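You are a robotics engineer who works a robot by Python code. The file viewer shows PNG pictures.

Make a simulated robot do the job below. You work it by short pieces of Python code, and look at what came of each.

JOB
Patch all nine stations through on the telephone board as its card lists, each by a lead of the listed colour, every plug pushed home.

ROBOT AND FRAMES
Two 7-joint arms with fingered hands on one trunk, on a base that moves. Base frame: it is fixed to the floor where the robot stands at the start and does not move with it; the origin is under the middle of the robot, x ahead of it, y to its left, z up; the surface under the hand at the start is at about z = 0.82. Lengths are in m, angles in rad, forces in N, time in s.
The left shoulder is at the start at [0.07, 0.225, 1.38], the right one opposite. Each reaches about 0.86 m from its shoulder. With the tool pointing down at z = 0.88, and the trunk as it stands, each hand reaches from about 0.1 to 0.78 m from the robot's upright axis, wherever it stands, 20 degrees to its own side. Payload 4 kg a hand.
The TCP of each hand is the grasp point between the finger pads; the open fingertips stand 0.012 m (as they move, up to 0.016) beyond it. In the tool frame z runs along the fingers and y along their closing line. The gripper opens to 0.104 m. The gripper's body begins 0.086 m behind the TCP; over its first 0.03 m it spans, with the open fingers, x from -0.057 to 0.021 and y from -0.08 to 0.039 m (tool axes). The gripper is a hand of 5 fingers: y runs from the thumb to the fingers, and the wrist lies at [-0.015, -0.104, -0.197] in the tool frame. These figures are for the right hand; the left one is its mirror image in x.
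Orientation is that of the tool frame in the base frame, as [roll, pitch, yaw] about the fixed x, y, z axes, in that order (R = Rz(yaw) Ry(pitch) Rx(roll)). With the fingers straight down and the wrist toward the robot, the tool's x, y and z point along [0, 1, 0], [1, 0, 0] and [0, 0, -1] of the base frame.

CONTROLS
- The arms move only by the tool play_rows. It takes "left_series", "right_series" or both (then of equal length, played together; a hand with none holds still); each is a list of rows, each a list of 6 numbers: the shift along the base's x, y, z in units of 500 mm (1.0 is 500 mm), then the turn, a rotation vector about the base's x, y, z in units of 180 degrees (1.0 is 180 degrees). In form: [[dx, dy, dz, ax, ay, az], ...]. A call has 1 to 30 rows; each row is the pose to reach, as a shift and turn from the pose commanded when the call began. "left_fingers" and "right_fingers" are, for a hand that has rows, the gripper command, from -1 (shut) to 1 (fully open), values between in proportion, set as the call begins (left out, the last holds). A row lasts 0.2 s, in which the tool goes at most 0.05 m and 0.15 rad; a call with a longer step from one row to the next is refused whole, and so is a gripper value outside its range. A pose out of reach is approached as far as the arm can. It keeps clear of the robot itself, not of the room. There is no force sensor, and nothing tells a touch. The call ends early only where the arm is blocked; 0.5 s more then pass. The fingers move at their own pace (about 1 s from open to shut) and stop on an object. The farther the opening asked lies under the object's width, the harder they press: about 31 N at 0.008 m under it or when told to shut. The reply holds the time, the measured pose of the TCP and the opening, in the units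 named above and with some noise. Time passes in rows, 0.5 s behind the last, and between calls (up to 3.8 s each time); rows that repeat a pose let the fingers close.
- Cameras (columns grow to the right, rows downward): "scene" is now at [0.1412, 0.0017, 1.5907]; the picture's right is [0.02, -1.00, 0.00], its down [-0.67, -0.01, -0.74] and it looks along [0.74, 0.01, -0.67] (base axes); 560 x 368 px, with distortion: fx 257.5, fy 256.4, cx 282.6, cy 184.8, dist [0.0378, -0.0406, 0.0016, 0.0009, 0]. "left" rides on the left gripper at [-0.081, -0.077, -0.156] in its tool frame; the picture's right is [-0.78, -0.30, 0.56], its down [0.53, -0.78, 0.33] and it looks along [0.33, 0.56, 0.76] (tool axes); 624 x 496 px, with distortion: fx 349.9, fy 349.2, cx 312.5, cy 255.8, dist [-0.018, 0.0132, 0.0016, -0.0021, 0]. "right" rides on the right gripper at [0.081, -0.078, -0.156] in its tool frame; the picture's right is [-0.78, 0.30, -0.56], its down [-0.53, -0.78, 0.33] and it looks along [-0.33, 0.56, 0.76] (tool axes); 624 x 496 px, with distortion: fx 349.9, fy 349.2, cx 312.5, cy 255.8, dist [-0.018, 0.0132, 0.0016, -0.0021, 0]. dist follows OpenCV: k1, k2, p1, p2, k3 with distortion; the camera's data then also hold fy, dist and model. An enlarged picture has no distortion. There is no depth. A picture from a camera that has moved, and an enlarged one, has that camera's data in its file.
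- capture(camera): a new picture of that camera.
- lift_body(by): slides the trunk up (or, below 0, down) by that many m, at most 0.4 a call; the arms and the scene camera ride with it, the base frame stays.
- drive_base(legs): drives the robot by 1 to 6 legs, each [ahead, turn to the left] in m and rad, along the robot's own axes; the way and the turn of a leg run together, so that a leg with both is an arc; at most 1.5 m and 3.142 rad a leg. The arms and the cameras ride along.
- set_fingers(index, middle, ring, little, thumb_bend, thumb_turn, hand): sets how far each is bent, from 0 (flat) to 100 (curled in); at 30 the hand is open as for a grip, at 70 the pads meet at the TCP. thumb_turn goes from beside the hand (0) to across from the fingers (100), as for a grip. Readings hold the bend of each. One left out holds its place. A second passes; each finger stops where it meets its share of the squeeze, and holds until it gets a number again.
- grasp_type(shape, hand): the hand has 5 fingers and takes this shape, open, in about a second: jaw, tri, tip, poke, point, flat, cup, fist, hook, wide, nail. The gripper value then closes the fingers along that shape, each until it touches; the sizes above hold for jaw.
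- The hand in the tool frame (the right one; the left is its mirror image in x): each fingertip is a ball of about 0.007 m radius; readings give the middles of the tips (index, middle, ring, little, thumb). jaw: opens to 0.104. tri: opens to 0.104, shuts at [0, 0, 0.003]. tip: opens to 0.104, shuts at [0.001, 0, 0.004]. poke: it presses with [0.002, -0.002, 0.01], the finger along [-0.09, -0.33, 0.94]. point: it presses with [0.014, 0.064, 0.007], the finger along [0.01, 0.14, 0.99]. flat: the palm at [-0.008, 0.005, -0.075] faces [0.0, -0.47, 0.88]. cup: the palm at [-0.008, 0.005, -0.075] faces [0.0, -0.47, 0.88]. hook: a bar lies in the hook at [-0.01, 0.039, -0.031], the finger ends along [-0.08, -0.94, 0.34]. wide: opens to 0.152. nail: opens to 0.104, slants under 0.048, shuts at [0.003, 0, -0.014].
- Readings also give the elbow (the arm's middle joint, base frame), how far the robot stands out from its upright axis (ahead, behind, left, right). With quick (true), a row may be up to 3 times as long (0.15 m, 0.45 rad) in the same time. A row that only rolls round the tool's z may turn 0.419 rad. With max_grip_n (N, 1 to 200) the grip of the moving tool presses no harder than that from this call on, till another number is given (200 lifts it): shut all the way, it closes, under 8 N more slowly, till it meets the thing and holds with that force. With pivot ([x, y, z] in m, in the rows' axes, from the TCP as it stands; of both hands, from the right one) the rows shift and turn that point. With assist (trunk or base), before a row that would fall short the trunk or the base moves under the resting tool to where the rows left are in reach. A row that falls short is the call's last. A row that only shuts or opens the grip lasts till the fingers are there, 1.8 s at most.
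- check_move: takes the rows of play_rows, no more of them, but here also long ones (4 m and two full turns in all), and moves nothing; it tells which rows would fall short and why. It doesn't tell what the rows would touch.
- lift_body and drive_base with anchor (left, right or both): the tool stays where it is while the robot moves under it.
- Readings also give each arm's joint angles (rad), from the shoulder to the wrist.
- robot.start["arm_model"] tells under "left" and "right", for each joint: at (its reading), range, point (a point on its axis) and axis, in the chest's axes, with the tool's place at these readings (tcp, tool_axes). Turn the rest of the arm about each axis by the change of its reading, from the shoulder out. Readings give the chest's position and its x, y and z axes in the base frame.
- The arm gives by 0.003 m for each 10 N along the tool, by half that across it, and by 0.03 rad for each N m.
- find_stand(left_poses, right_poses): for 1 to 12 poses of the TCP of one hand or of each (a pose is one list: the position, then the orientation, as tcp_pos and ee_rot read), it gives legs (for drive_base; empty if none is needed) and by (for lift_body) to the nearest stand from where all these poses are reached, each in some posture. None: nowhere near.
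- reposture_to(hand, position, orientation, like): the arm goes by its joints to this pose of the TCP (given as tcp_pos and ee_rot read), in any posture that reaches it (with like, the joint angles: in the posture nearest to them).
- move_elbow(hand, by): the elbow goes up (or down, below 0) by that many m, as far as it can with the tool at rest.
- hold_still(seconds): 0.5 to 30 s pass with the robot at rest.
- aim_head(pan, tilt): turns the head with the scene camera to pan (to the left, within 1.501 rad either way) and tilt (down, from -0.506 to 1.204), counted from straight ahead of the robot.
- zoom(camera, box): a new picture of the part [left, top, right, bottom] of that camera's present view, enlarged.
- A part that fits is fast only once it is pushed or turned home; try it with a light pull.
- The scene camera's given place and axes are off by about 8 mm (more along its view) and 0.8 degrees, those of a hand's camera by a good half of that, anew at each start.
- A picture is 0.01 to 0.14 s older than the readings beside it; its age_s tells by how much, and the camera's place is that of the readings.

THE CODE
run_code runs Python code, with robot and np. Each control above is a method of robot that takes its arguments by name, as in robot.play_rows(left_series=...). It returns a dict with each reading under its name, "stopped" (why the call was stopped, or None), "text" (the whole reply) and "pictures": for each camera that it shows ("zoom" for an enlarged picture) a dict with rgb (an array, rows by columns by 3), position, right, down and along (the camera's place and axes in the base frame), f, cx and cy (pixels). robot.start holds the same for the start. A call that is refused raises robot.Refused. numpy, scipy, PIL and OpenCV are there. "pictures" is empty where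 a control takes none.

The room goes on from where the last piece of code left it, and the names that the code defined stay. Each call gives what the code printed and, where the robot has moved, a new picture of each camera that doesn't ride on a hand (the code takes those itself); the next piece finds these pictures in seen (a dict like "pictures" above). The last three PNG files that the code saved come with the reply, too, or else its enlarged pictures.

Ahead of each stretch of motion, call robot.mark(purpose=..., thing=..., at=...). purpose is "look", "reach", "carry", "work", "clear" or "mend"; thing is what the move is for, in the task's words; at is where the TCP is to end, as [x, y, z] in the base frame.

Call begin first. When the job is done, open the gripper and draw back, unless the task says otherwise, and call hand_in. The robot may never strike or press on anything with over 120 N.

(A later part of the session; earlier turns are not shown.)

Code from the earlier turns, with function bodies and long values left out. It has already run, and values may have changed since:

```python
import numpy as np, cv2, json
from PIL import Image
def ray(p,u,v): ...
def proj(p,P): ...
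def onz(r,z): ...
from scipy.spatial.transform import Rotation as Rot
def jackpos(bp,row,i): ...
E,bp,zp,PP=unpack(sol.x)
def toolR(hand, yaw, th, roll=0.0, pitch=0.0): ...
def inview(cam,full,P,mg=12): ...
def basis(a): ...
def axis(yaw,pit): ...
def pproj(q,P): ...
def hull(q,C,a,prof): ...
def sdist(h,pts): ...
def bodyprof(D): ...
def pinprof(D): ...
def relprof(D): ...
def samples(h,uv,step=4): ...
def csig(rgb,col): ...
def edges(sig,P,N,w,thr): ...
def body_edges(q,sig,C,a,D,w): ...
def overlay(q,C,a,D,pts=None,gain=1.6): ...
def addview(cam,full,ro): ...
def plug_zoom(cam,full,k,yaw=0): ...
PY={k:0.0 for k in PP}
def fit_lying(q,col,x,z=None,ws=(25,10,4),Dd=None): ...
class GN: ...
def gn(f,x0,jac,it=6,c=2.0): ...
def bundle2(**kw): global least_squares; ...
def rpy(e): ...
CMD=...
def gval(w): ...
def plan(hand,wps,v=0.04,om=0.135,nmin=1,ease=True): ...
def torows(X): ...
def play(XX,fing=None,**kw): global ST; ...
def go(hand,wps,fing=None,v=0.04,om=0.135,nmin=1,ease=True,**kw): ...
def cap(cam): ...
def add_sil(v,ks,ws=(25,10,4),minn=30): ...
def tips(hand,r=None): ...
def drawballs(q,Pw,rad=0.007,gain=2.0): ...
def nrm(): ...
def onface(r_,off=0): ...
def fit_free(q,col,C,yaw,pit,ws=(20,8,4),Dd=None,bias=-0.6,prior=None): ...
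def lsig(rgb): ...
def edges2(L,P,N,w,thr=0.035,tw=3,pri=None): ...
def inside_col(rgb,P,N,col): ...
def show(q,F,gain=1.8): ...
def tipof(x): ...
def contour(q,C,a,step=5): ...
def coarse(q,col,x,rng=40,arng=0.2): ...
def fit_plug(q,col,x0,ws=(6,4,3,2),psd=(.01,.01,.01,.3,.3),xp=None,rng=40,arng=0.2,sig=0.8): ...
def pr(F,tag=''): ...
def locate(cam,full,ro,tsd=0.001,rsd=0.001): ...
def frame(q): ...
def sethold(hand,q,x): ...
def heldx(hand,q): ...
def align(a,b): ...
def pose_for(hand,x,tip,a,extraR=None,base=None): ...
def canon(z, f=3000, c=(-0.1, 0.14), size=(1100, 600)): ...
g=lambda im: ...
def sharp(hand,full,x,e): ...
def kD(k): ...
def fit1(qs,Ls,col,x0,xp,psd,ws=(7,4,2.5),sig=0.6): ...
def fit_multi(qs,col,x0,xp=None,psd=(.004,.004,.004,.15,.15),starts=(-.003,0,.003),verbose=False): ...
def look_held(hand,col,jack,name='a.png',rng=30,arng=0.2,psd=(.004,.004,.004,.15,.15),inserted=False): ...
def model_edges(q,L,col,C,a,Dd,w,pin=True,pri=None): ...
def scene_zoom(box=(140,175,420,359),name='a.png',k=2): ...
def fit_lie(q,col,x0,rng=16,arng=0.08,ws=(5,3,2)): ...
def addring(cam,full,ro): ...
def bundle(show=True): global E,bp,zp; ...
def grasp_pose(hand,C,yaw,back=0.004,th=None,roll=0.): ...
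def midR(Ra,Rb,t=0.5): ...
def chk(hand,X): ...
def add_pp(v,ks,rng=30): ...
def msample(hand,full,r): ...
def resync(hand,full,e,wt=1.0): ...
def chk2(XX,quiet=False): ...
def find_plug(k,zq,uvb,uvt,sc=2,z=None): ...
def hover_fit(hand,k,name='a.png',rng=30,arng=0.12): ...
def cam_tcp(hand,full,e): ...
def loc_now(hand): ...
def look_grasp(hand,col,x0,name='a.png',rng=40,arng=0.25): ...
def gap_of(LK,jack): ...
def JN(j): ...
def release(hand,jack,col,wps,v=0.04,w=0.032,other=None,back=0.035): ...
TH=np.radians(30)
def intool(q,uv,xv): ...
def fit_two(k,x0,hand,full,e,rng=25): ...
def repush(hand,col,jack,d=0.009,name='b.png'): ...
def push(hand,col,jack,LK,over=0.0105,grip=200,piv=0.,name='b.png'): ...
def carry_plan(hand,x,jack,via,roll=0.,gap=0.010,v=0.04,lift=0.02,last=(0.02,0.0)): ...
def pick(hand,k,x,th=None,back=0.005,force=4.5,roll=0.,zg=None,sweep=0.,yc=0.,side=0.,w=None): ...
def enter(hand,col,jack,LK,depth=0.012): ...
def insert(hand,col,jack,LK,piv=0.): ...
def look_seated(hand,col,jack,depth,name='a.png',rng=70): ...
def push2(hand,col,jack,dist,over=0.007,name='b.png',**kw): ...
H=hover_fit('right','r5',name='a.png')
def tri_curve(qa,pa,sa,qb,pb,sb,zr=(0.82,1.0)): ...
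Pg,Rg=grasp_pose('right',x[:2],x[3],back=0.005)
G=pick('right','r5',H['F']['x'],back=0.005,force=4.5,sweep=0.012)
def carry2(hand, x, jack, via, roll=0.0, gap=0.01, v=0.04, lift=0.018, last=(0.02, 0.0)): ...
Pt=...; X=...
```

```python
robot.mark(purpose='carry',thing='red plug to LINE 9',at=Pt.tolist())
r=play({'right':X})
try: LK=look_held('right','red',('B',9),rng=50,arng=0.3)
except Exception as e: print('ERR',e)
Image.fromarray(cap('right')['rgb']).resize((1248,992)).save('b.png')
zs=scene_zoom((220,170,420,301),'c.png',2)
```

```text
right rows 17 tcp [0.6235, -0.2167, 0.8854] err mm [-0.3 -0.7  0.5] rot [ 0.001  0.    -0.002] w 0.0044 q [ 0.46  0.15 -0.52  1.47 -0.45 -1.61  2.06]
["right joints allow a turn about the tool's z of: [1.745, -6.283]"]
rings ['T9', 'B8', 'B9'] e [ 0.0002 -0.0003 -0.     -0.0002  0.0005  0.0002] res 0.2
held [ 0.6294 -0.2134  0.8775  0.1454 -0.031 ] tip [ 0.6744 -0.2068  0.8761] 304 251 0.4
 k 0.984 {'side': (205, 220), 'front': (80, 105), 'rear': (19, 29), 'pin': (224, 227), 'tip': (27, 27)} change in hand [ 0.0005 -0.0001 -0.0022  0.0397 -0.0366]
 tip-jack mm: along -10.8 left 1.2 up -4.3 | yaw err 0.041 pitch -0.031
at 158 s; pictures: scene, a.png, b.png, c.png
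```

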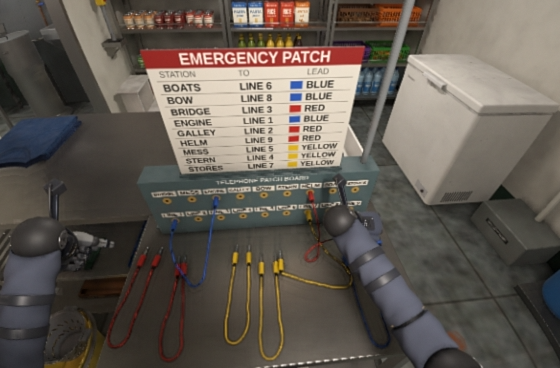

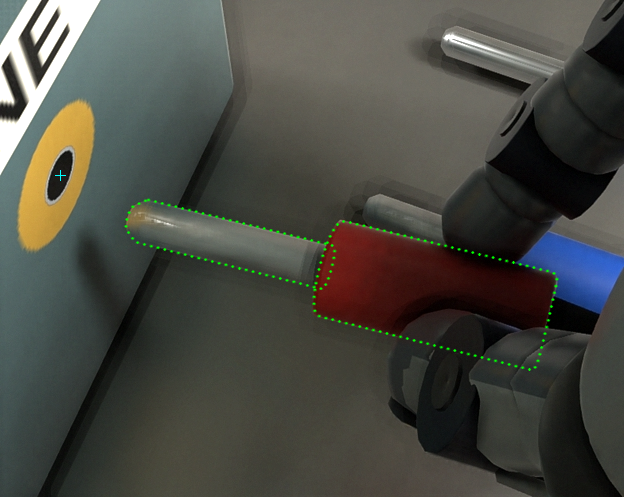

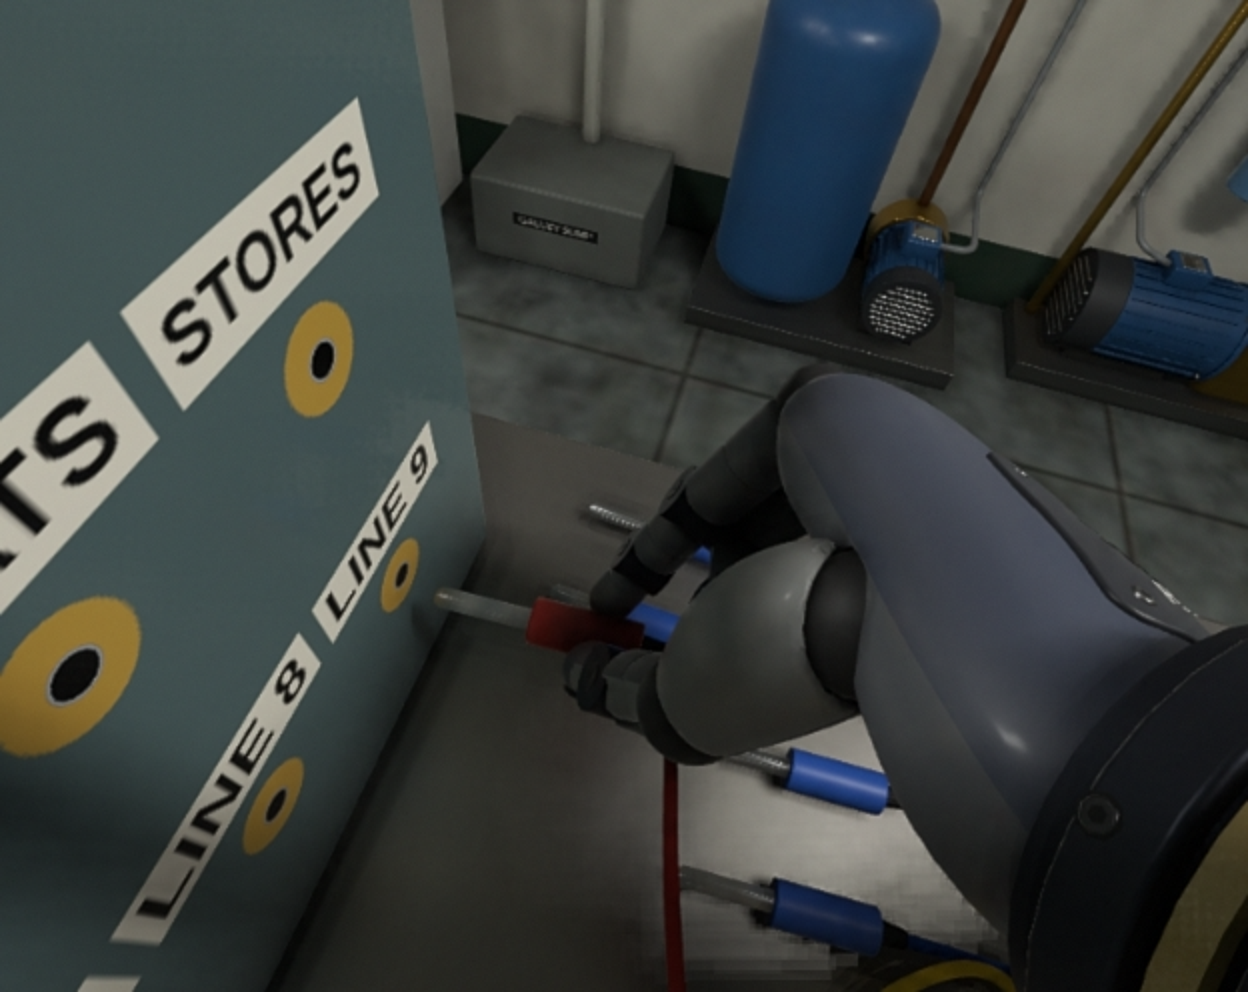

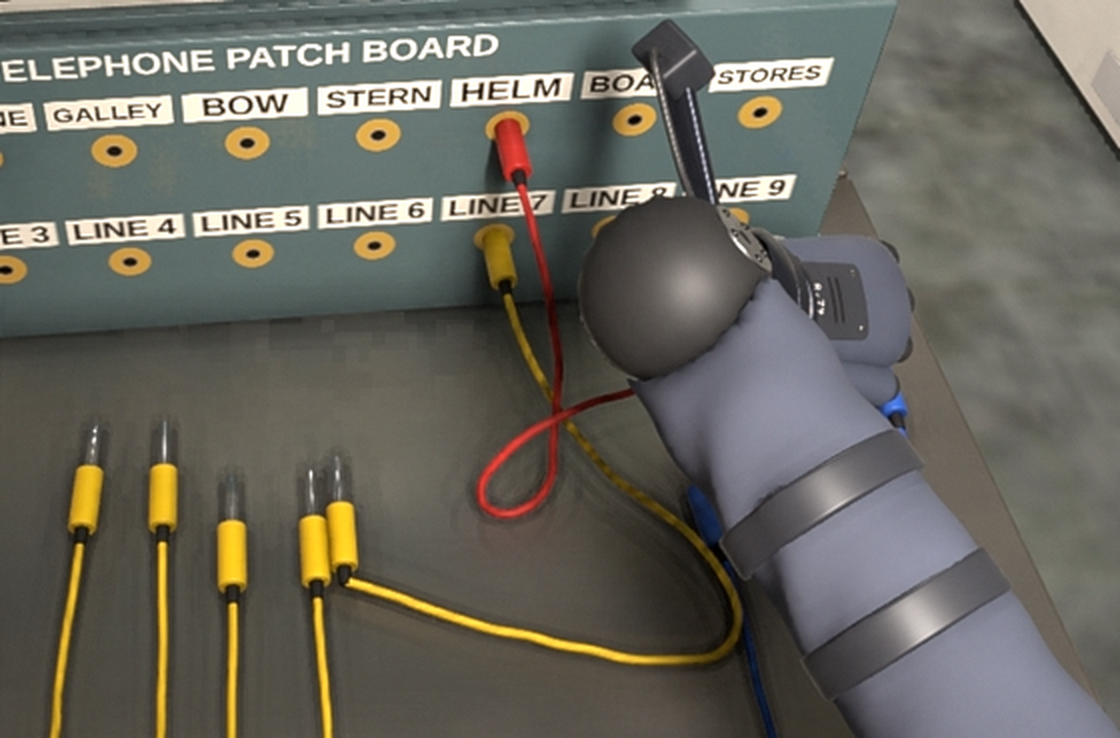

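```python
def enter2(hand,col,jack,LK,depth=0.016):
    n=nrm(); J=jackpos(bp,*jack); Pa,Ra=pose_for(hand,LK['F']['x'],J-n*0.003,n)
    robot.mark(purpose='work',thing='%s plug into %s'%(col,JN(jack)),at=(Pa+n*0.033).tolist())
    X=plan(hand,[(Pa,Ra)],v=0.01); X2=np.repeat(X[-1:],3,0); X2[:,:3]+=np.outer([0.003,0.003+depth*0.45,0.003+depth],n)
    r=play({hand:np.r_[X,X2]})
    return look_seated(hand,col,jack,depth,rng=50)
LK=enter2('right','red',('B',9),LK)
print(tips('right')[[0,4]])
```

```text
right rows 4 tcp [0.6496, -0.2118, 0.8883] err mm [-0.4  0.6  0.8] rot [-0.004  0.002  0.003] w 0.0081 q [ 0.53  0.1  -0.51  1.35 -0.48 -1.57  2.1 ]
["right joints allow a turn about the tool's z of: [1.745, -6.283]"]
seen tcp [ 0.6484 -0.2132  0.8882] -CMD mm [-1.6 -0.8  0.7] 3
in jack [ 0.651  -0.2099  0.8796  0.1101  0.0589] tip [ 0.6962 -0.2049  0.8823] 221 186 0.18
{'side': (106, 176), 'front': (95, 99), 'rear': (20, 24), 'pin': (186, 187), 'tip': (0, 0)}
 depth 11.1; pads mid: along -1.2 left -0.9 up 6.4
[[ 0.0005  0.0085  0.0036]
 [ 0.     -0.0128  0.0019]]
at 159 s; pictures: scene, a.png
```

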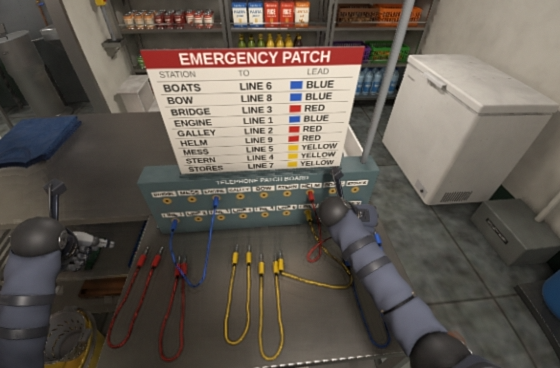

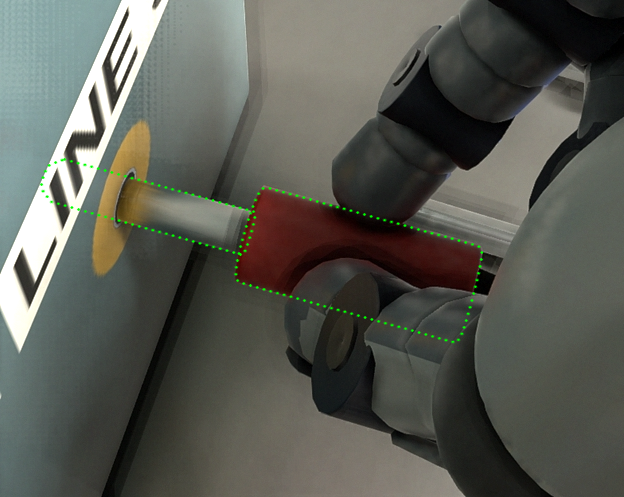

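```python
def reseat(hand,col,jack,LK,along=-0.006,up=-0.001,w=0.019,piv=0.,look=True):
    n=nrm(); t=np.array([-n[1],n[0],0]); d=LK['padd']; P0,R0_=CMD[hand]
    J=jackpos(bp,*jack); dz=LK['F']['x'][2]-J[2]
    P1=P0+n*(along-d@n)-t*(d@t)*0.5+np.array([0,0,up-d[2]-dz*0.5]); R1=R0_
    if piv:
        dR=Rot.from_rotvec(np.cross(n,[0,0,1.])*piv).as_matrix(); c=P1+R0_[:,2]*0.0037; P1=c+dR@(P1-c); R1=dR@R0_
    X=plan(hand,[(P1,R1)],v=0.01,om=0.08); X=np.r_[np.zeros((1,6)),X]
    play({hand:X},{hand:gval(w)})
    if look: return look_seated(hand,col,jack,gap_of(LK,jack),rng=40)
LK=reseat('right','red',('B',9),LK)
print(tips('right')[[0,4]])
```

```text
right rows 2 tcp [0.6459, -0.2122, 0.8811] err mm [0.8 0.2 0.6] rot [-0.003  0.003  0.005] w 0.0197 q [ 0.52  0.12 -0.53  1.35 -0.46 -1.57  2.13]
["right joints allow a turn about the tool's z of: [1.745, -6.283]"]
seen tcp [ 0.6441 -0.2132  0.8805] -CMD mm [-1.  -0.8 -0.1] 3
in jack [ 0.6509 -0.21    0.8796  0.0947  0.0184] tip [ 0.6962 -0.2057  0.8805] 469 171 0.37
{'side': (350, 359), 'front': (83, 103), 'rear': (36, 52), 'pin': (171, 178), 'tip': (0, 0)}
 depth 11.0; pads mid: along -5.4 left -2.1 up -2.5
[[-0.0002  0.0173  0.0043]
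 [-0.0004 -0.0182  0.0032]]
at 161 s; pictures: scene, a.png
```

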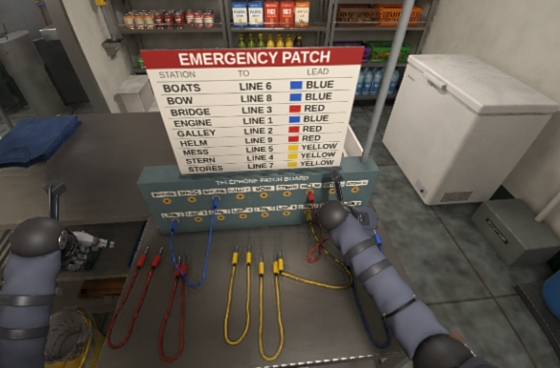

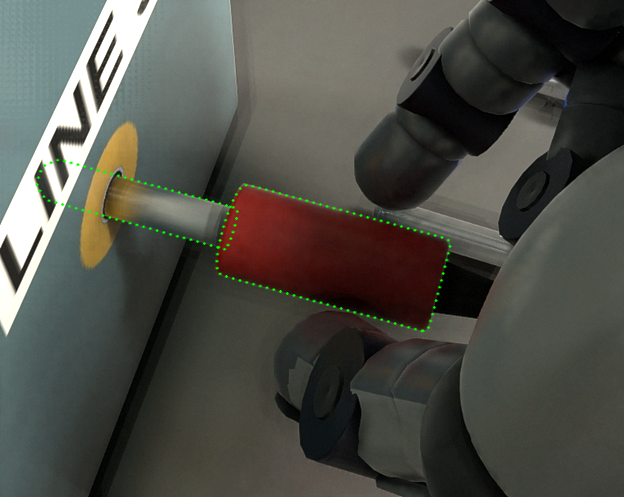

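```python
def shove(hand,col,jack,LK,over=0.0105,hold=2,name='b.png',side=0.,up=0.):
    n=nrm(); t=np.array([-n[1],n[0],0]); P0,R0_=CMD[hand]; dist=0.030-gap_of(LK,jack)+over
    X=plan(hand,[(P0+n*dist+t*side+[0,0,up],R0_)],v=0.009)
    X=np.r_[np.zeros((hold,6)),X,X[-1:],X[-1:]-np.r_[n*(over-0.002),0,0,0]]
    r=play({hand:X},{hand:-1},max_grip_n=200); print(tips(hand)[[0,4]])
    return look_seated(hand,col,jack,0.029,name,rng=50)
LK=shove('right','red',('B',9),LK,side=0.0007)
```

```text
right rows 9 tcp [0.665, -0.2099, 0.8812] err mm [-0.9 -0.4  0.7] rot [-0.002  0.003  0.002] w 0.0072 q [ 0.58  0.09 -0.52  1.25 -0.47 -1.53  2.13]
["right joints allow a turn about the tool's z of: [1.745, -6.283]"]
[[ 0.0011  0.0096  0.0042]
 [-0.0016 -0.0107  0.0025]]
seen tcp [ 0.6651 -0.21    0.8808] -CMD mm [-0.8 -0.5  0.3] 3
in jack [ 0.6699 -0.209   0.8806  0.1448  0.0442] tip [ 0.7149 -0.2024  0.8826] 366 0 0.2
{'side': (230, 248), 'front': (100, 105), 'rear': (36, 39), 'pin': (0, 0), 'tip': (0, 0)}
 depth 29.9; pads mid: along -3.3 left -0.1 up -2.8
at 163 s; pictures: scene, b.png
```

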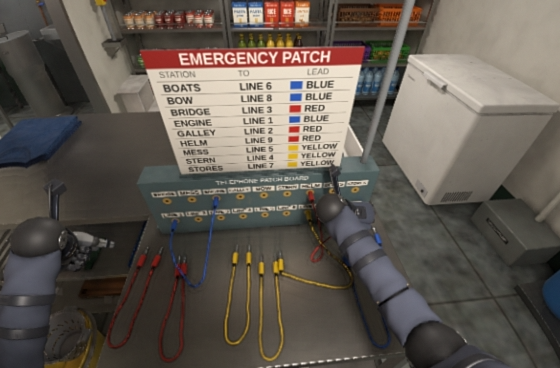

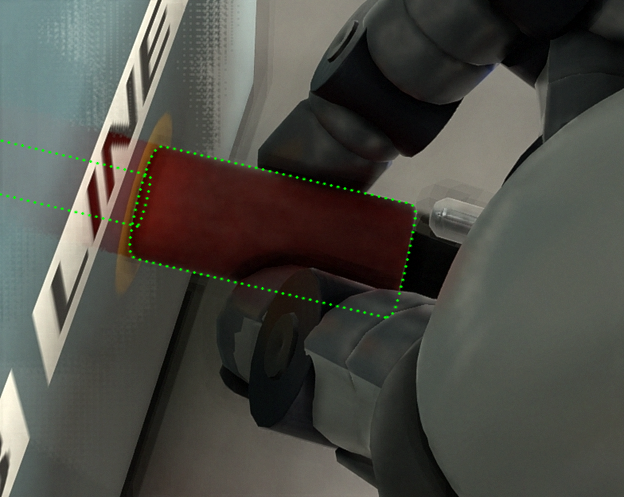

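```python
Pg,Rg=grasp_pose('right',PP['b3'],PY['b3'],back=0.005)
Ph=Pg+[-0.012,-0.012,0.035]
r=release('right',('B',9),'red',[([0.60,-0.222,0.925],midR(CMD['right'][1],Rg,0.5)),([0.545,-0.205,0.905],Rg),(Ph,Rg)],w=0.028)
if r:
    H=hover_fit('right','b3',name='a.png')
    Image.fromarray(H['full']['rgb']).resize((1248,992)).save('b.png')
    zs=scene_zoom((220,170,420,301),'c.png',2)
```

```text
OK
right rows 7 tcp [0.5157, -0.1925, 0.8686] err mm [0.2 0.5 1.1] rot [-0.001  0.001  0.   ] w 0.0267 q [ 0.19  0.22 -0.6   1.82 -0.52 -1.72  2.09]
["right joints allow a turn about the tool's z of: [1.047, -6.283]"]
rings [] e [0. 0. 0. 0. 0. 0.] res 0.0
lying [ 0.5341 -0.1798  0.8274  0.1391 -0.    ] {'side': (94, 94), 'front': (27, 31), 'rear': (0, 0), 'pin': (101, 101), 'tip': (16, 16)} moved [-0.0001 -0.0007 -0.      0.0097 -0.    ]
free [ 0.5343 -0.18    0.8269  0.1378 -0.0044] tip [ 0.5794 -0.1737  0.8267] 126 117 0.11
true-CMD mm [-0.6 -1.3 -0.2]
at 166 s; pictures: scene, a.png, b.png, c.png
```

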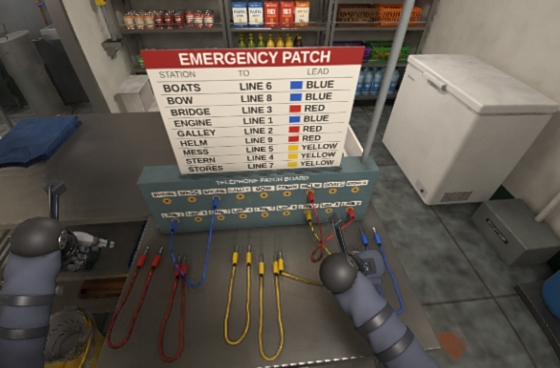

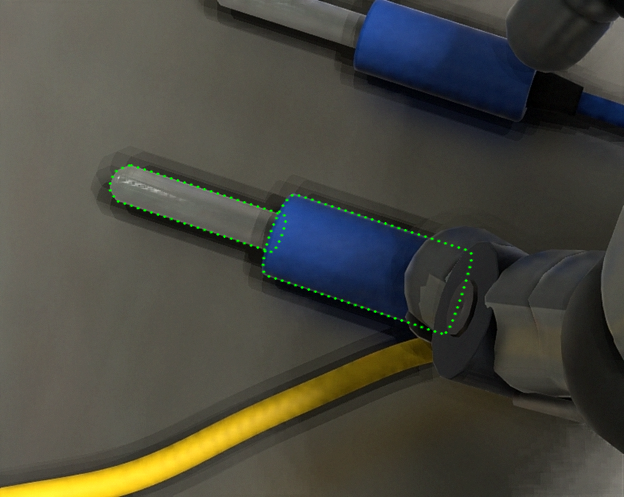

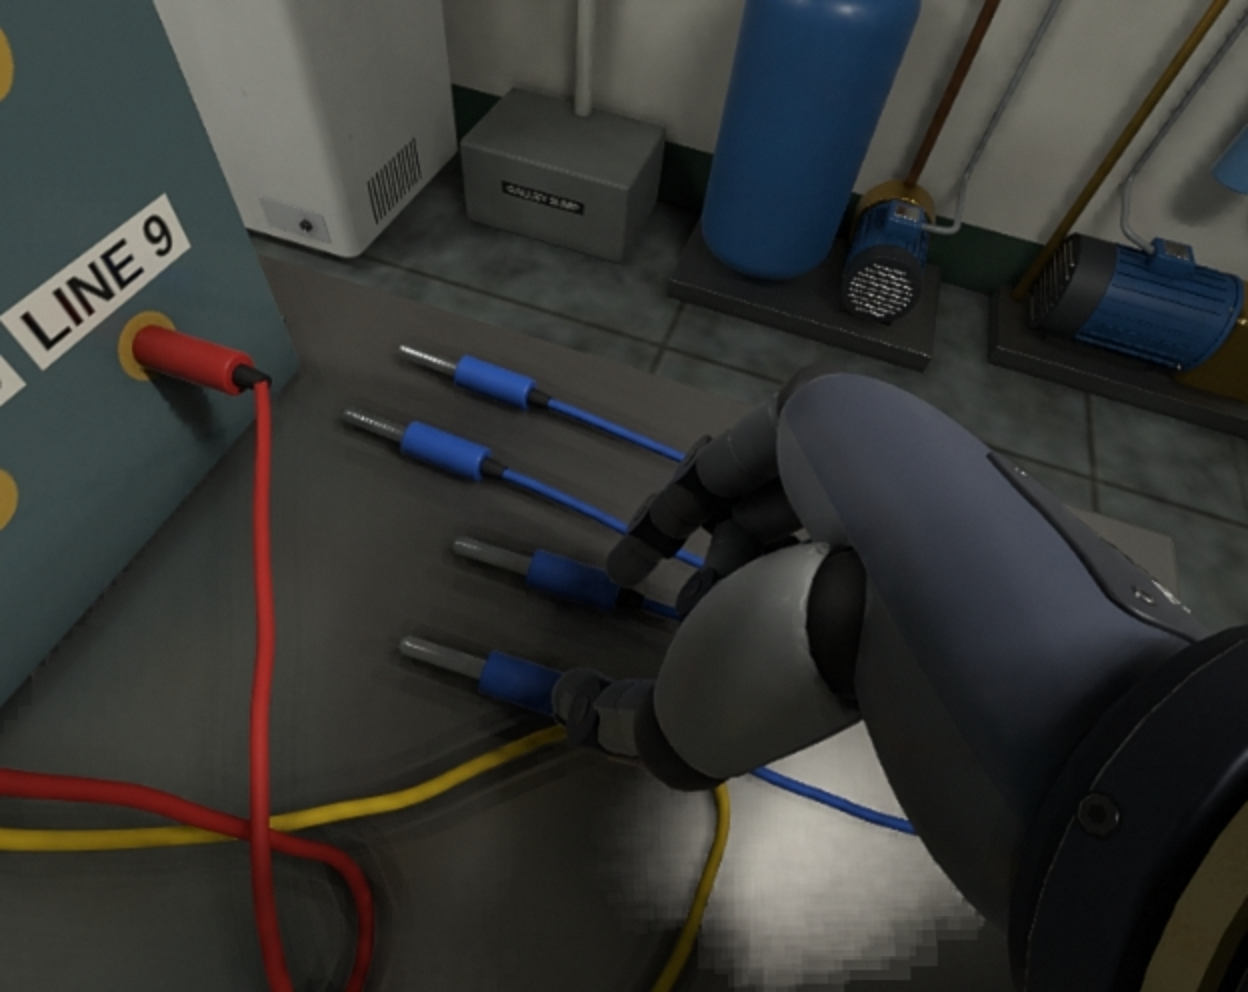

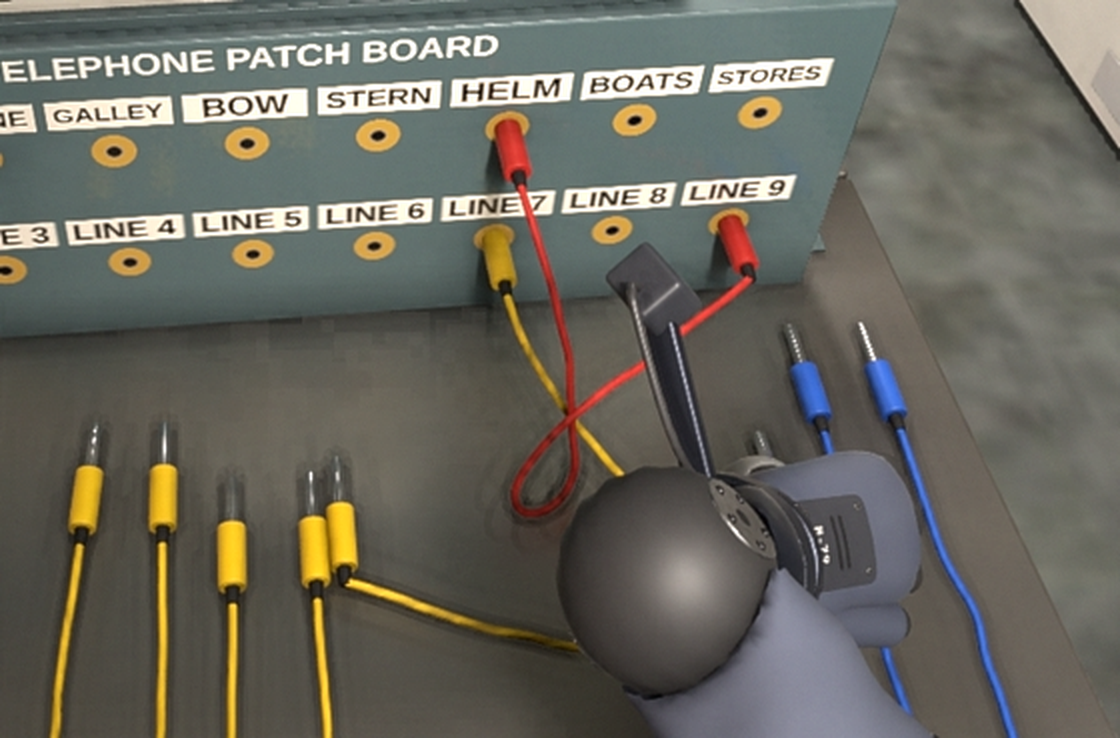

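```python
q=H['q']; x=H['F']['x']; a=axis(x[3],0); l=np.array([-a[1],a[0],0])
for z in (0.8222,0.826,0.83):
    P=np.array([onz(ray(q,u,v),z) for u,v in [(430,350),(380,358),(330,378),(280,400),(220,432),(160,463),(100,482)]])-x[:3]
    print(z,np.c_[P@a,P@l].round(4).tolist())
# cord thickness as a height cue
im=q['rgb'].astype(float); ye=(im[...,0]+im[...,1])/2-im[...,2]
for u in (380,330,280,220,160): 
    col=ye[300:496,u]; th=col.max()*0.5; print(u,(col>th).sum())
print(q['f'],((x[:3]-q['position'])@q['along']))
```

```text
0.8222 [[-0.0142, 0.0089], [-0.0068, 0.0127], [-0.0003, 0.0182], [0.0059, 0.0239], [0.0129, 0.0313], [0.0196, 0.0384], [0.027, 0.0437]]
0.826 [[-0.0145, 0.01], [-0.0073, 0.0137], [-0.0009, 0.0191], [0.0053, 0.0247], [0.0121, 0.032], [0.0188, 0.039], [0.026, 0.0441]]
0.83 [[-0.0148, 0.0111], [-0.0077, 0.0147], [-0.0014, 0.0201], [0.0046, 0.0256], [0.0113, 0.0327], [0.0179, 0.0396], [0.025, 0.0447]]
380 29
330 30
280 30
220 31
160 32
1350.2 0.2245057623337104
at 166 s; pictures: none, as the robot has not moved
```

```python
def reseat(hand,col,jack,LK,along=-0.006,up=-0.0003,w=0.019,piv=0.,look=True):
    n=nrm(); d=LK['padd'].copy(); P0,R0_=CMD[hand]
    c=R0_[:,1]-n*(R0_[:,1]@n); c/=np.linalg.norm(c); u=np.cross(n,c); u*=np.sign(u[2])
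    J=jackpos(bp,*jack); dj=LK['F']['x'][:3]-J; dj-=n*(dj@n); d2=d+0.5*dj
    P1=P0+n*(along-d@n)-c*(d2@c)*0.4+u*(up-d2@u); R1=R0_
    if piv:
        dR=Rot.from_rotvec(c*np.sign(c@np.cross(n,[0,0,1.]))*piv).as_matrix(); cc=P1+R0_[:,2]*0.0037; P1=cc+dR@(P1-cc); R1=dR@R0_
    X=plan(hand,[(P1,R1)],v=0.01,om=0.08); X=np.r_[np.zeros((1,6)),X]
    play({hand:X},{hand:gval(w)})
    if look:
        L=look_seated(hand,col,jack,gap_of(LK,jack),rng=40); print(' in grip frame: across %.1f out %.1f'%(L['padd']@c*1e3,L['padd']@u*1e3)); return L
x=H['F']['x']; Pg,Rg=grasp_pose('right',x[:2],x[3],back=-0.006)
robot.mark(purpose='reach',thing='blue plug for LINE 8',at=Pg.tolist())
G=pick('right','b3',x,back=-0.0065,force=4.5,side=-0.002,w=0.022)
```

```text
right rows 5 tcp [0.5411, -0.1813, 0.832] err mm [ 2.   0.9 -0.5] rot [ 0.002 -0.001 -0.001] w 0.0219 q [ 0.24  0.18 -0.62  1.64 -0.52 -1.62  2.16]
["right joints allow a turn about the tool's z of: [1.047, -6.283]"]
right rows 3 tcp [0.5412, -0.1815, 0.8321] err mm [ 2.1  0.7 -0.4] rot [ 0.002 -0.001 -0.001] w 0.0069 q [ 0.24  0.18 -0.62  1.64 -0.52 -1.62  2.16]
["right joints allow a turn about the tool's z of: [1.047, -6.283]"]
[[ 0.0013  0.0106  0.0029]
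 [ 0.0003 -0.014   0.0031]] 168.7
seen tcp [ 0.5398 -0.1817  0.8326] -CMD mm [0.7 0.5 0.1] 0
grasp [ 0.5351 -0.1823  0.824   0.1666  0.0328] tip [ 0.5799 -0.1748  0.8255] 210 333 0.24
 k 1.012 {'side': (107, 135), 'front': (103, 106), 'rear': (0, 0), 'pin': (304, 304), 'tip': (29, 29)} moved [ 0.001  -0.0025 -0.0034  0.0276  0.0328]
 pads mid: along 7.2 above axis 6.2 mm
at 169 s; pictures: scene, a.png
```

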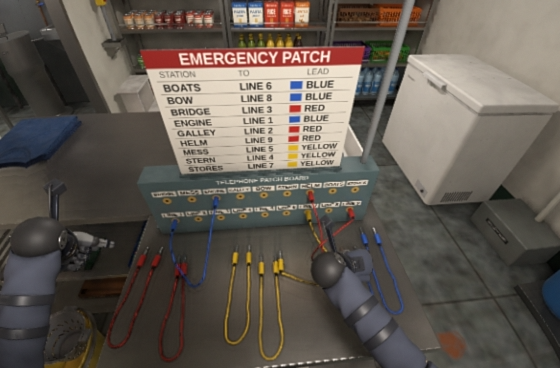

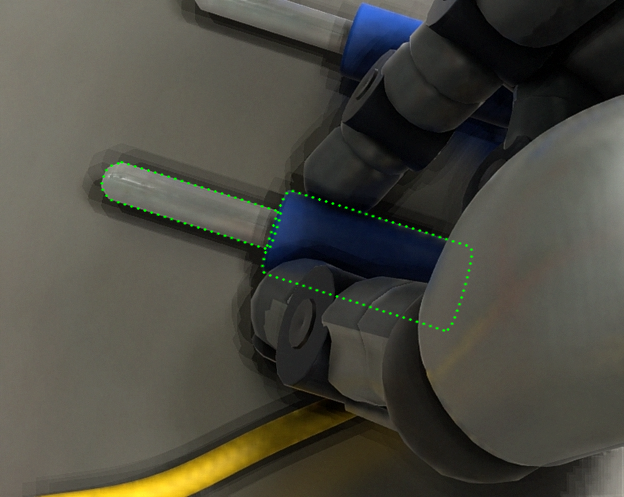

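```python
def on_table(hand,G,z=0.8278):
    x=G['F']['x'].copy(); c=G['q']['position']; x[:3]=c+(x[:3]-c)*(z-c[2])/(x[2]-c[2]); x[4]=0; sethold(hand,G['q'],x); return x
xg=on_table('right',G); print(xg)
X,Pt=carry2('right',xg,('B',8),[([0.555,-0.172,0.89],0.14,30,0.15),([0.59,-0.158,0.902],0.11,30,0.28)],roll=0.3,v=0.03,last=(0.015,0.004))
print(len(X),Pt)
if chk2({'right':X}):
    robot.mark(purpose='carry',thing='blue plug to LINE 8',at=Pt.tolist())
    r=play({'right':X})
    try: LK=look_held('right','blue',('B',8),rng=50,arng=0.3)
    except Exception as e: print('ERR',e)
    Image.fromarray(cap('right')['rgb']).resize((1248,992)).save('b.png')
    zs=scene_zoom((220,170,420,301),'c.png',2)
```

```text
[ 0.5347 -0.1807  0.8278  0.1666  0.    ]
6 [ 0.6276 -0.1501  0.8842]
OK
right rows 6 tcp [0.6276, -0.1491, 0.8857] err mm [-0.   1.   1.5] rot [-0.002 -0.001  0.001] w 0.0079 q [ 0.52  0.12 -0.53  1.46 -0.17 -1.62  2.17]
["right joints allow a turn about the tool's z of: [1.745, -6.283]"]
rings ['T8', 'T9', 'B8'] e [ 0.0004  0.0013 -0.0008 -0.0006  0.0002  0.0019] res 0.4
held [ 0.6218 -0.1466  0.8786  0.0869  0.0747] tip [ 0.667  -0.1427  0.882 ] 215 300 0.24
 k 0.997 {'side': (115, 135), 'front': (100, 105), 'rear': (0, 0), 'pin': (271, 305), 'tip': (29, 29)} change in hand [-0.     -0.0001 -0.0024 -0.0197  0.0751]
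 tip-jack mm: along -11.4 left -0.2 up 1.6 | yaw err -0.018 pitch 0.075
at 171 s; pictures: scene, a.png, b.png, c.png
```

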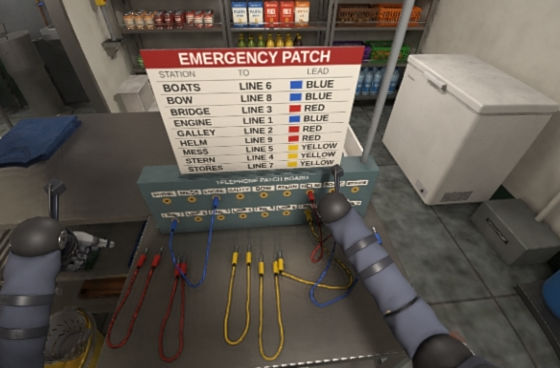

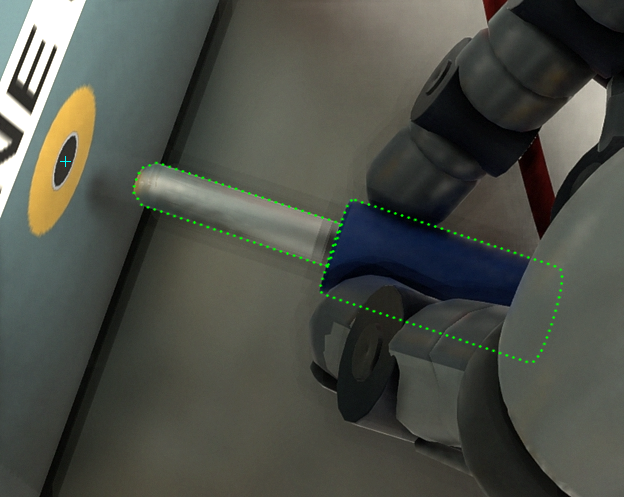

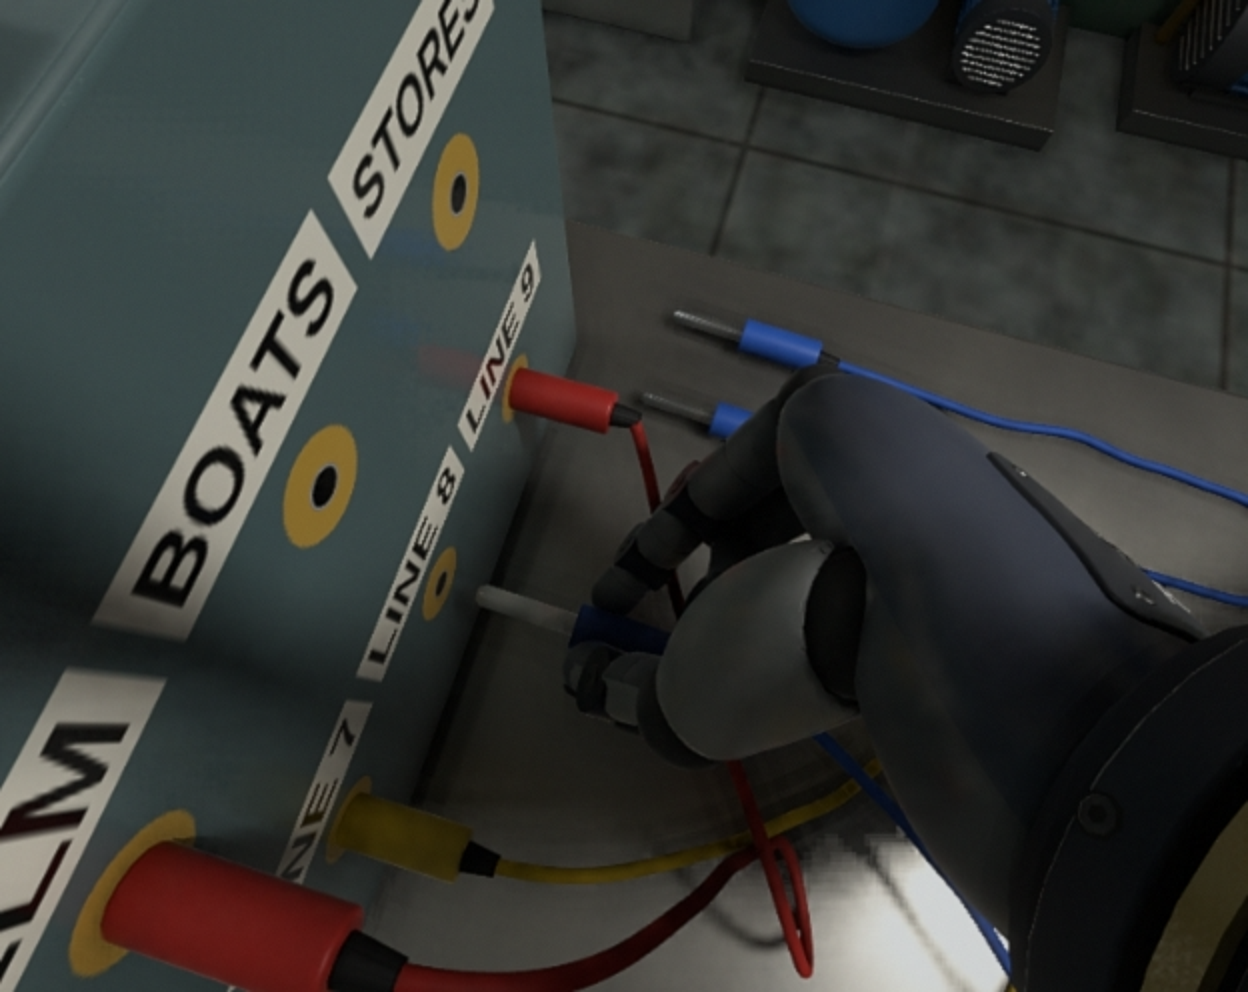

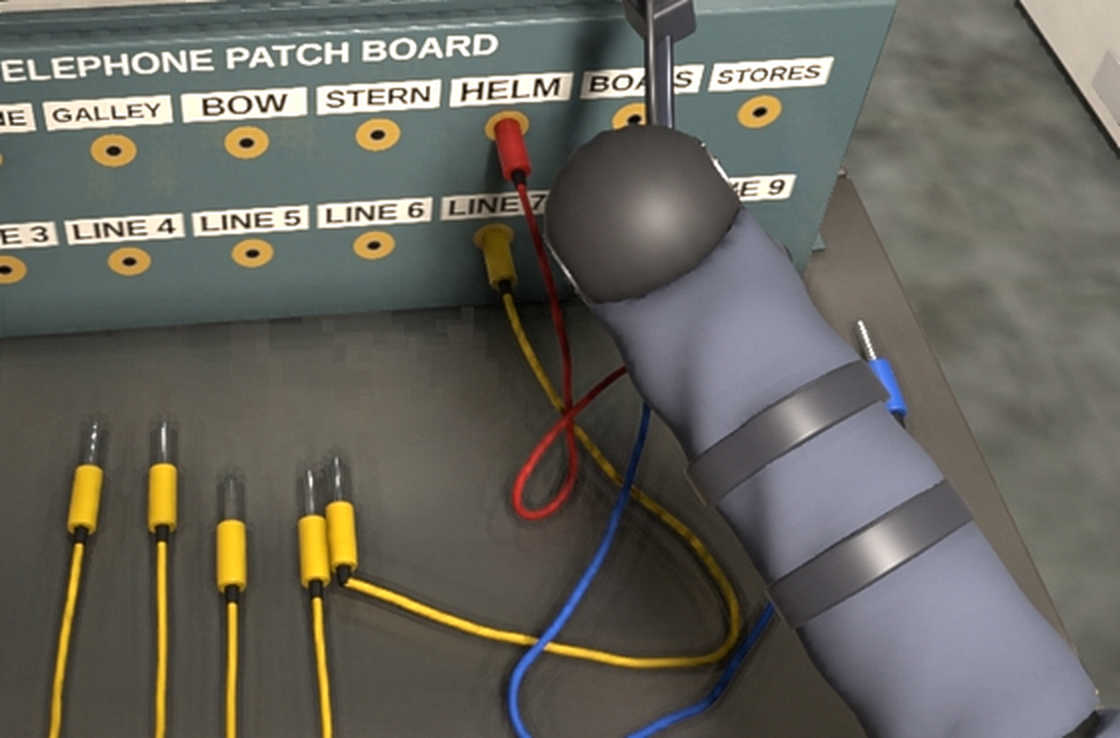

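```python
LK=enter2('right','blue',('B',8),LK,depth=0.014)
if gap_of(LK,('B',8))>0.008:
    LK=reseat('right','blue',('B',8),LK,piv=0.1)
    print(tips('right')[[0,4]])
```

```text
right rows 4 tcp [0.6536, -0.1471, 0.8872] err mm [0.3 0.7 1.6] rot [ 0.001  0.004 -0.001] w 0.0082 q [ 0.63  0.07 -0.5   1.29 -0.13 -1.62  2.11]
["right joints allow a turn about the tool's z of: [1.571, -6.283]"]
seen tcp [ 0.6519 -0.1479  0.8854] -CMD mm [-1.4 -0.1 -0.1] 2
in jack [ 0.6442 -0.1445  0.8804  0.0943  0.0318] tip [ 0.6895 -0.1402  0.8818] 88 200 0.24
{'side': (77, 109), 'front': (11, 36), 'rear': (0, 0), 'pin': (200, 204), 'tip': (0, 0)}
 depth 11.2; pads mid: along 8.5 left -2.1 up 1.8
right rows 4 tcp [0.6399, -0.147, 0.8832] err mm [1.5 1.1 0.1] rot [ 0.003  0.003 -0.002] w 0.0171 q [ 0.55  0.11 -0.54  1.41 -0.17 -1.59  2.2 ]
["right joints allow a turn about the tool's z of: [1.745, -6.283]"]
seen tcp [ 0.6382 -0.1473  0.883 ] -CMD mm [-0.2  0.7 -0.1] 2
in jack [ 0.644  -0.1443  0.8801  0.0965  0.0384] tip [ 0.6893 -0.1399  0.8819] 451 159 0.27
{'side': (311, 331), 'front': (94, 106), 'rear': (46, 53), 'pin': (159, 190), 'tip': (0, 0)}
 depth 11.0; pads mid: along -4.5 left -1.1 up 0.3
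 in grip frame: across 1.0 out 0.6
[[-0.0002  0.0163  0.0035]
 [-0.0001 -0.0172  0.003 ]]
at 174 s; pictures: scene, a.png
```

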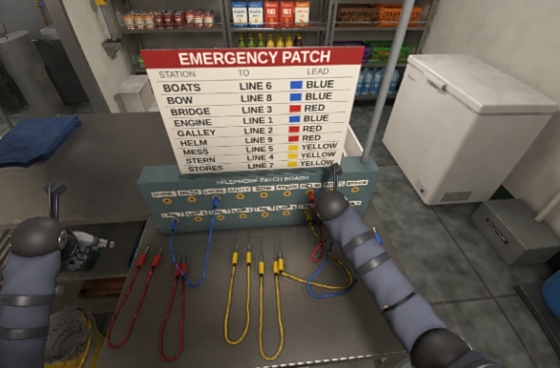

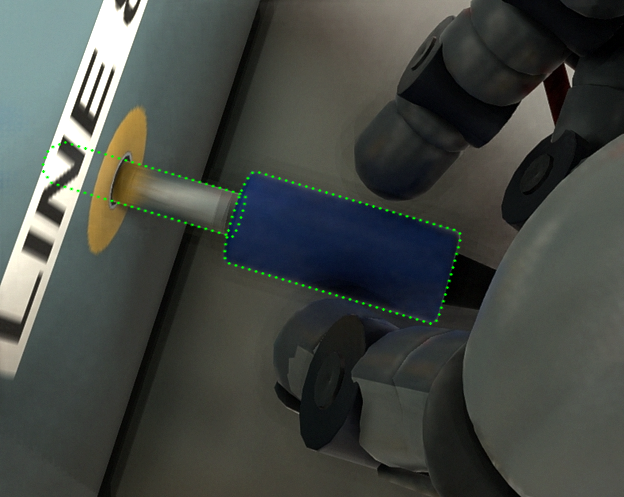

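```python
def gframe(hand):
    n=nrm(); R0_=CMD[hand][1]; c=R0_[:,1]-n*(R0_[:,1]@n); c/=np.linalg.norm(c); u=np.cross(n,c); u*=np.sign(u[2]); return n,c,u
n,c,u=gframe('right')
play({'right':np.r_[-u*0.0025-n*0.001,0,0,0][None]})
LK=shove('right','blue',('B',8),LK,over=0.0115)
```

```text
right rows 1 tcp [0.6392, -0.1463, 0.8807] err mm [1.9 1.1 0. ] rot [ 0.003  0.003 -0.002] w 0.0171 q [ 0.55  0.11 -0.54  1.41 -0.17 -1.59  2.21]
["right joints allow a turn about the tool's z of: [1.745, -6.283]"]
right rows 9 tcp [0.6595, -0.1437, 0.8804] err mm [ 1.3  1.5 -0.3] rot [ 0.002  0.004 -0.003] w 0.0049 q [ 0.6   0.08 -0.53  1.31 -0.18 -1.54  2.2 ]
["right joints allow a turn about the tool's z of: [1.745, -6.283]"]
[[ 0.0014  0.0095  0.0045]
 [-0.0009 -0.0114  0.0015]]
seen tcp [ 0.6579 -0.1438  0.88  ] -CMD mm [-0.3  1.5 -0.7] 2
in jack [ 0.6628 -0.1435  0.8803  0.1239  0.0381] tip [ 0.7079 -0.1379  0.8821] 340 0 0.43
{'side': (212, 256), 'front': (101, 106), 'rear': (27, 38), 'pin': (0, 0), 'tip': (0, 0)}
 depth 29.7; pads mid: along -3.1 left 1.9 up -2.4
at 177 s; pictures: scene, b.png
```

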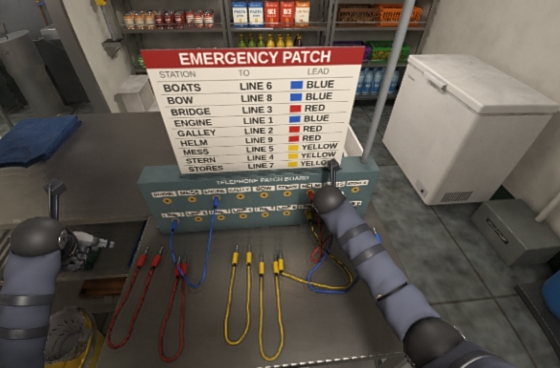

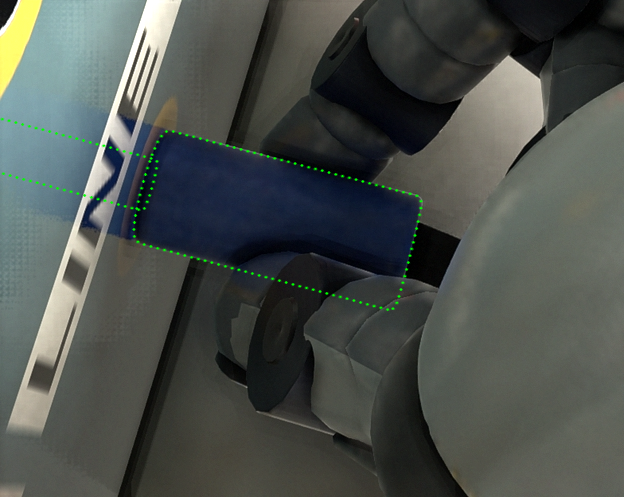

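```python
zs=scene_zoom((215,225,315,291),'a.png',2)
print(zs['position'])
for k in ['y1','y2','y3','y4','y5']:
    print(k,(proj(zs,np.r_[PP[k],zp][None])*2).round(0),PP[k],PY[k])
```

```text
[0.1462 0.0054 1.4824]
y1 [[216. 378.]] [0.5382 0.1374] 0.03588498155801299
y2 [[379. 374.]] [0.5398 0.0964] 0.035986729663457145
y3 [[518. 488.]] [0.509  0.0591] 0.07932559178518073
y4 [[685. 478.]] [0.5123 0.0181] 0.0787896429865482
y5 [[773. 415.]] [ 0.5298 -0.0035] 0.6734307778969784
at 177 s; pictures: a.png
```

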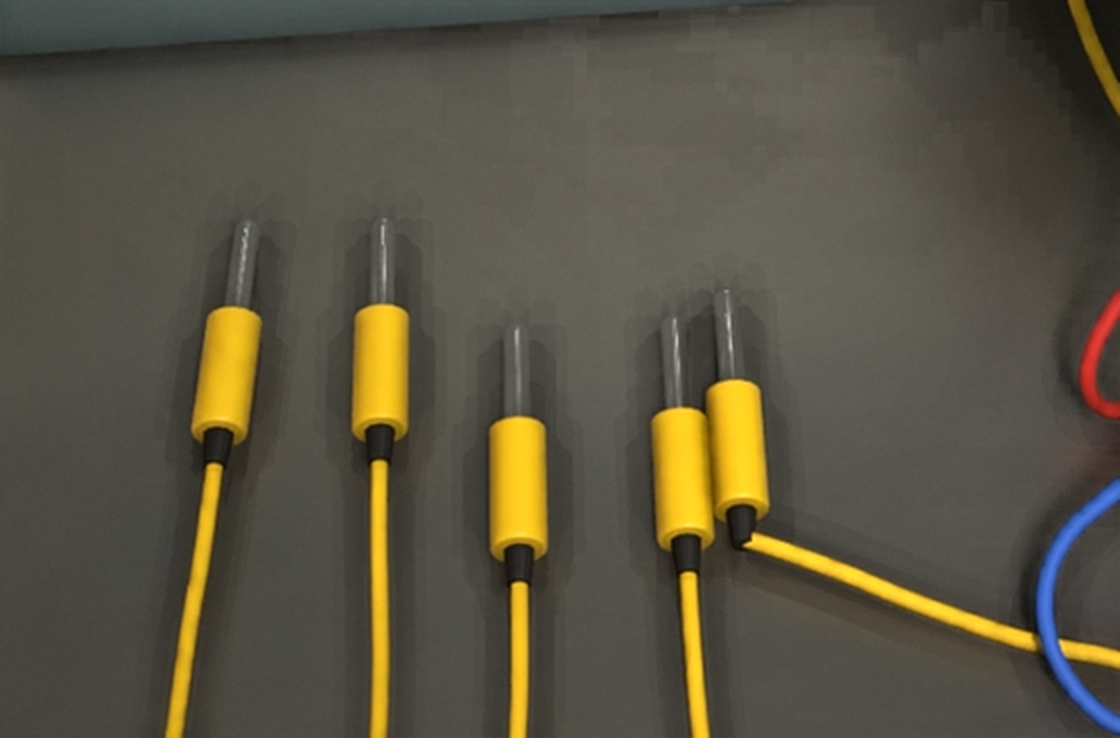

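```python
find_plug('y5',zs,(738,447),(724,290))
Pg,Rg=grasp_pose('right',PP['y4'],PY['y4'],back=0.005); a=axis(PY['y4'],0)
Ph=Pg-a*0.028+[0,0.004,0.028]; R0=CMD['right'][1]
r=release('right',('B',8),'blue',[([0.575,-0.16,0.93],midR(R0,Rg,0.2)),([0.50,-0.11,0.925],midR(R0,Rg,0.5)),([0.47,-0.03,0.895],midR(R0,Rg,0.85)),(Ph,Rg)],w=0.026)
if r:
    H=hover_fit('right','y4',name='a.png')
    Image.fromarray(H['full']['rgb']).resize((1248,992)).save('b.png')
```

```text
y5 [ 0.5198  0.0055  0.8274  0.073  -0.    ] {'side': (41, 41), 'front': (11, 11), 'rear': (3, 4), 'pin': (27, 27), 'tip': (3, 4)}
["right hand would fall short: row 10, 11 (row 10: the arm would meet the robot's body; short by 0.018 m and 0.017 rad; the last pose is in reach with the trunk moved by 0.05 m; with assist the robot looks for a place from which the rows are in reach)"]
at 177 s; pictures: scene, 856_zoom.png
```

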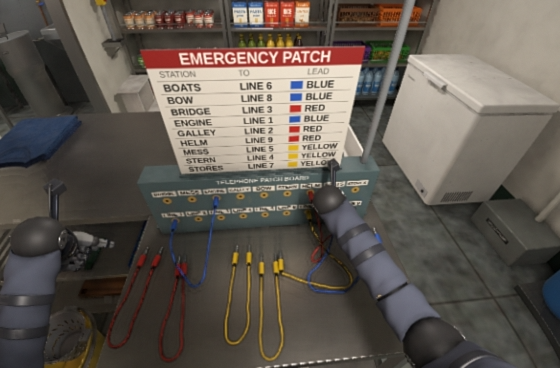

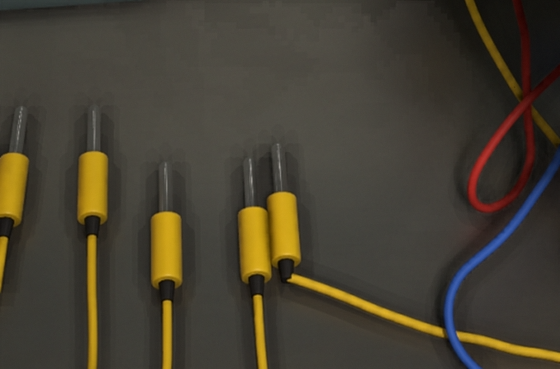

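```python
a=axis(PY['y4'],0)
Pg,Rg=grasp_pose('left',PP['y4'],PY['y4'],back=0.005); Ph=Pg-a*0.028+[0,0.004,0.028]; R0=CMD['left'][1]
J=jackpos(bp,'B',5); n=nrm()
pre=[([0.44,0.27,0.935],midR(R0,Rg,0.4)),([0.44,0.12,0.91],midR(R0,Rg,0.8)),(Ph,Rg)]
XL=plan('left',pre+[(Pg-a*0.026,Rg),(Pg,Rg),(Pg+[0.02,0.01,0.05],Rg),(J-n*0.06,toolR('left',bp[3],TH,0.0)),(J-n*0.012,toolR('left',bp[3],TH,0.0))],v=0.045); print(len(XL))
chk2({'left':XL})
for ro in (0.2,0.4):
    XL=plan('left',pre+[(Pg-a*0.026,Rg),(Pg,Rg),(Pg+[0.02,0.01,0.05],Rg),(J-n*0.06,toolR('left',bp[3],TH,ro)),(J-n*0.012,toolR('left',bp[3],TH,ro))],v=0.045); chk2({'left':XL})
```

```text
17
["left hand would fall short: row 10, 11, 12, 13, 14, 15, 16, 17 (row 10: the arm would meet the robot's body; short by 0.025 m and 0.017 rad; the last pose is in reach with the trunk moved by -0.1 m; with assist the robot looks for a place from which the rows are in reach)"]
["left hand would fall short: row 10, 11, 12, 13, 14, 16, 17 (row 10: the arm would meet the robot's body; short by 0.028 m and 0.017 rad; the last pose is in reach with the trunk moved by -0.05 m; with assist the robot looks for a place from which the rows are in reach)"]
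["left hand would fall short: row 10, 11, 12, 13, 14 (row 10: the arm would meet the robot's body; short by 0.04 m and 0.017 rad; another posture of the arm reaches the last pose; with assist the robot looks for a place from which the rows are in reach)"]
at 177 s; pictures: scene
```

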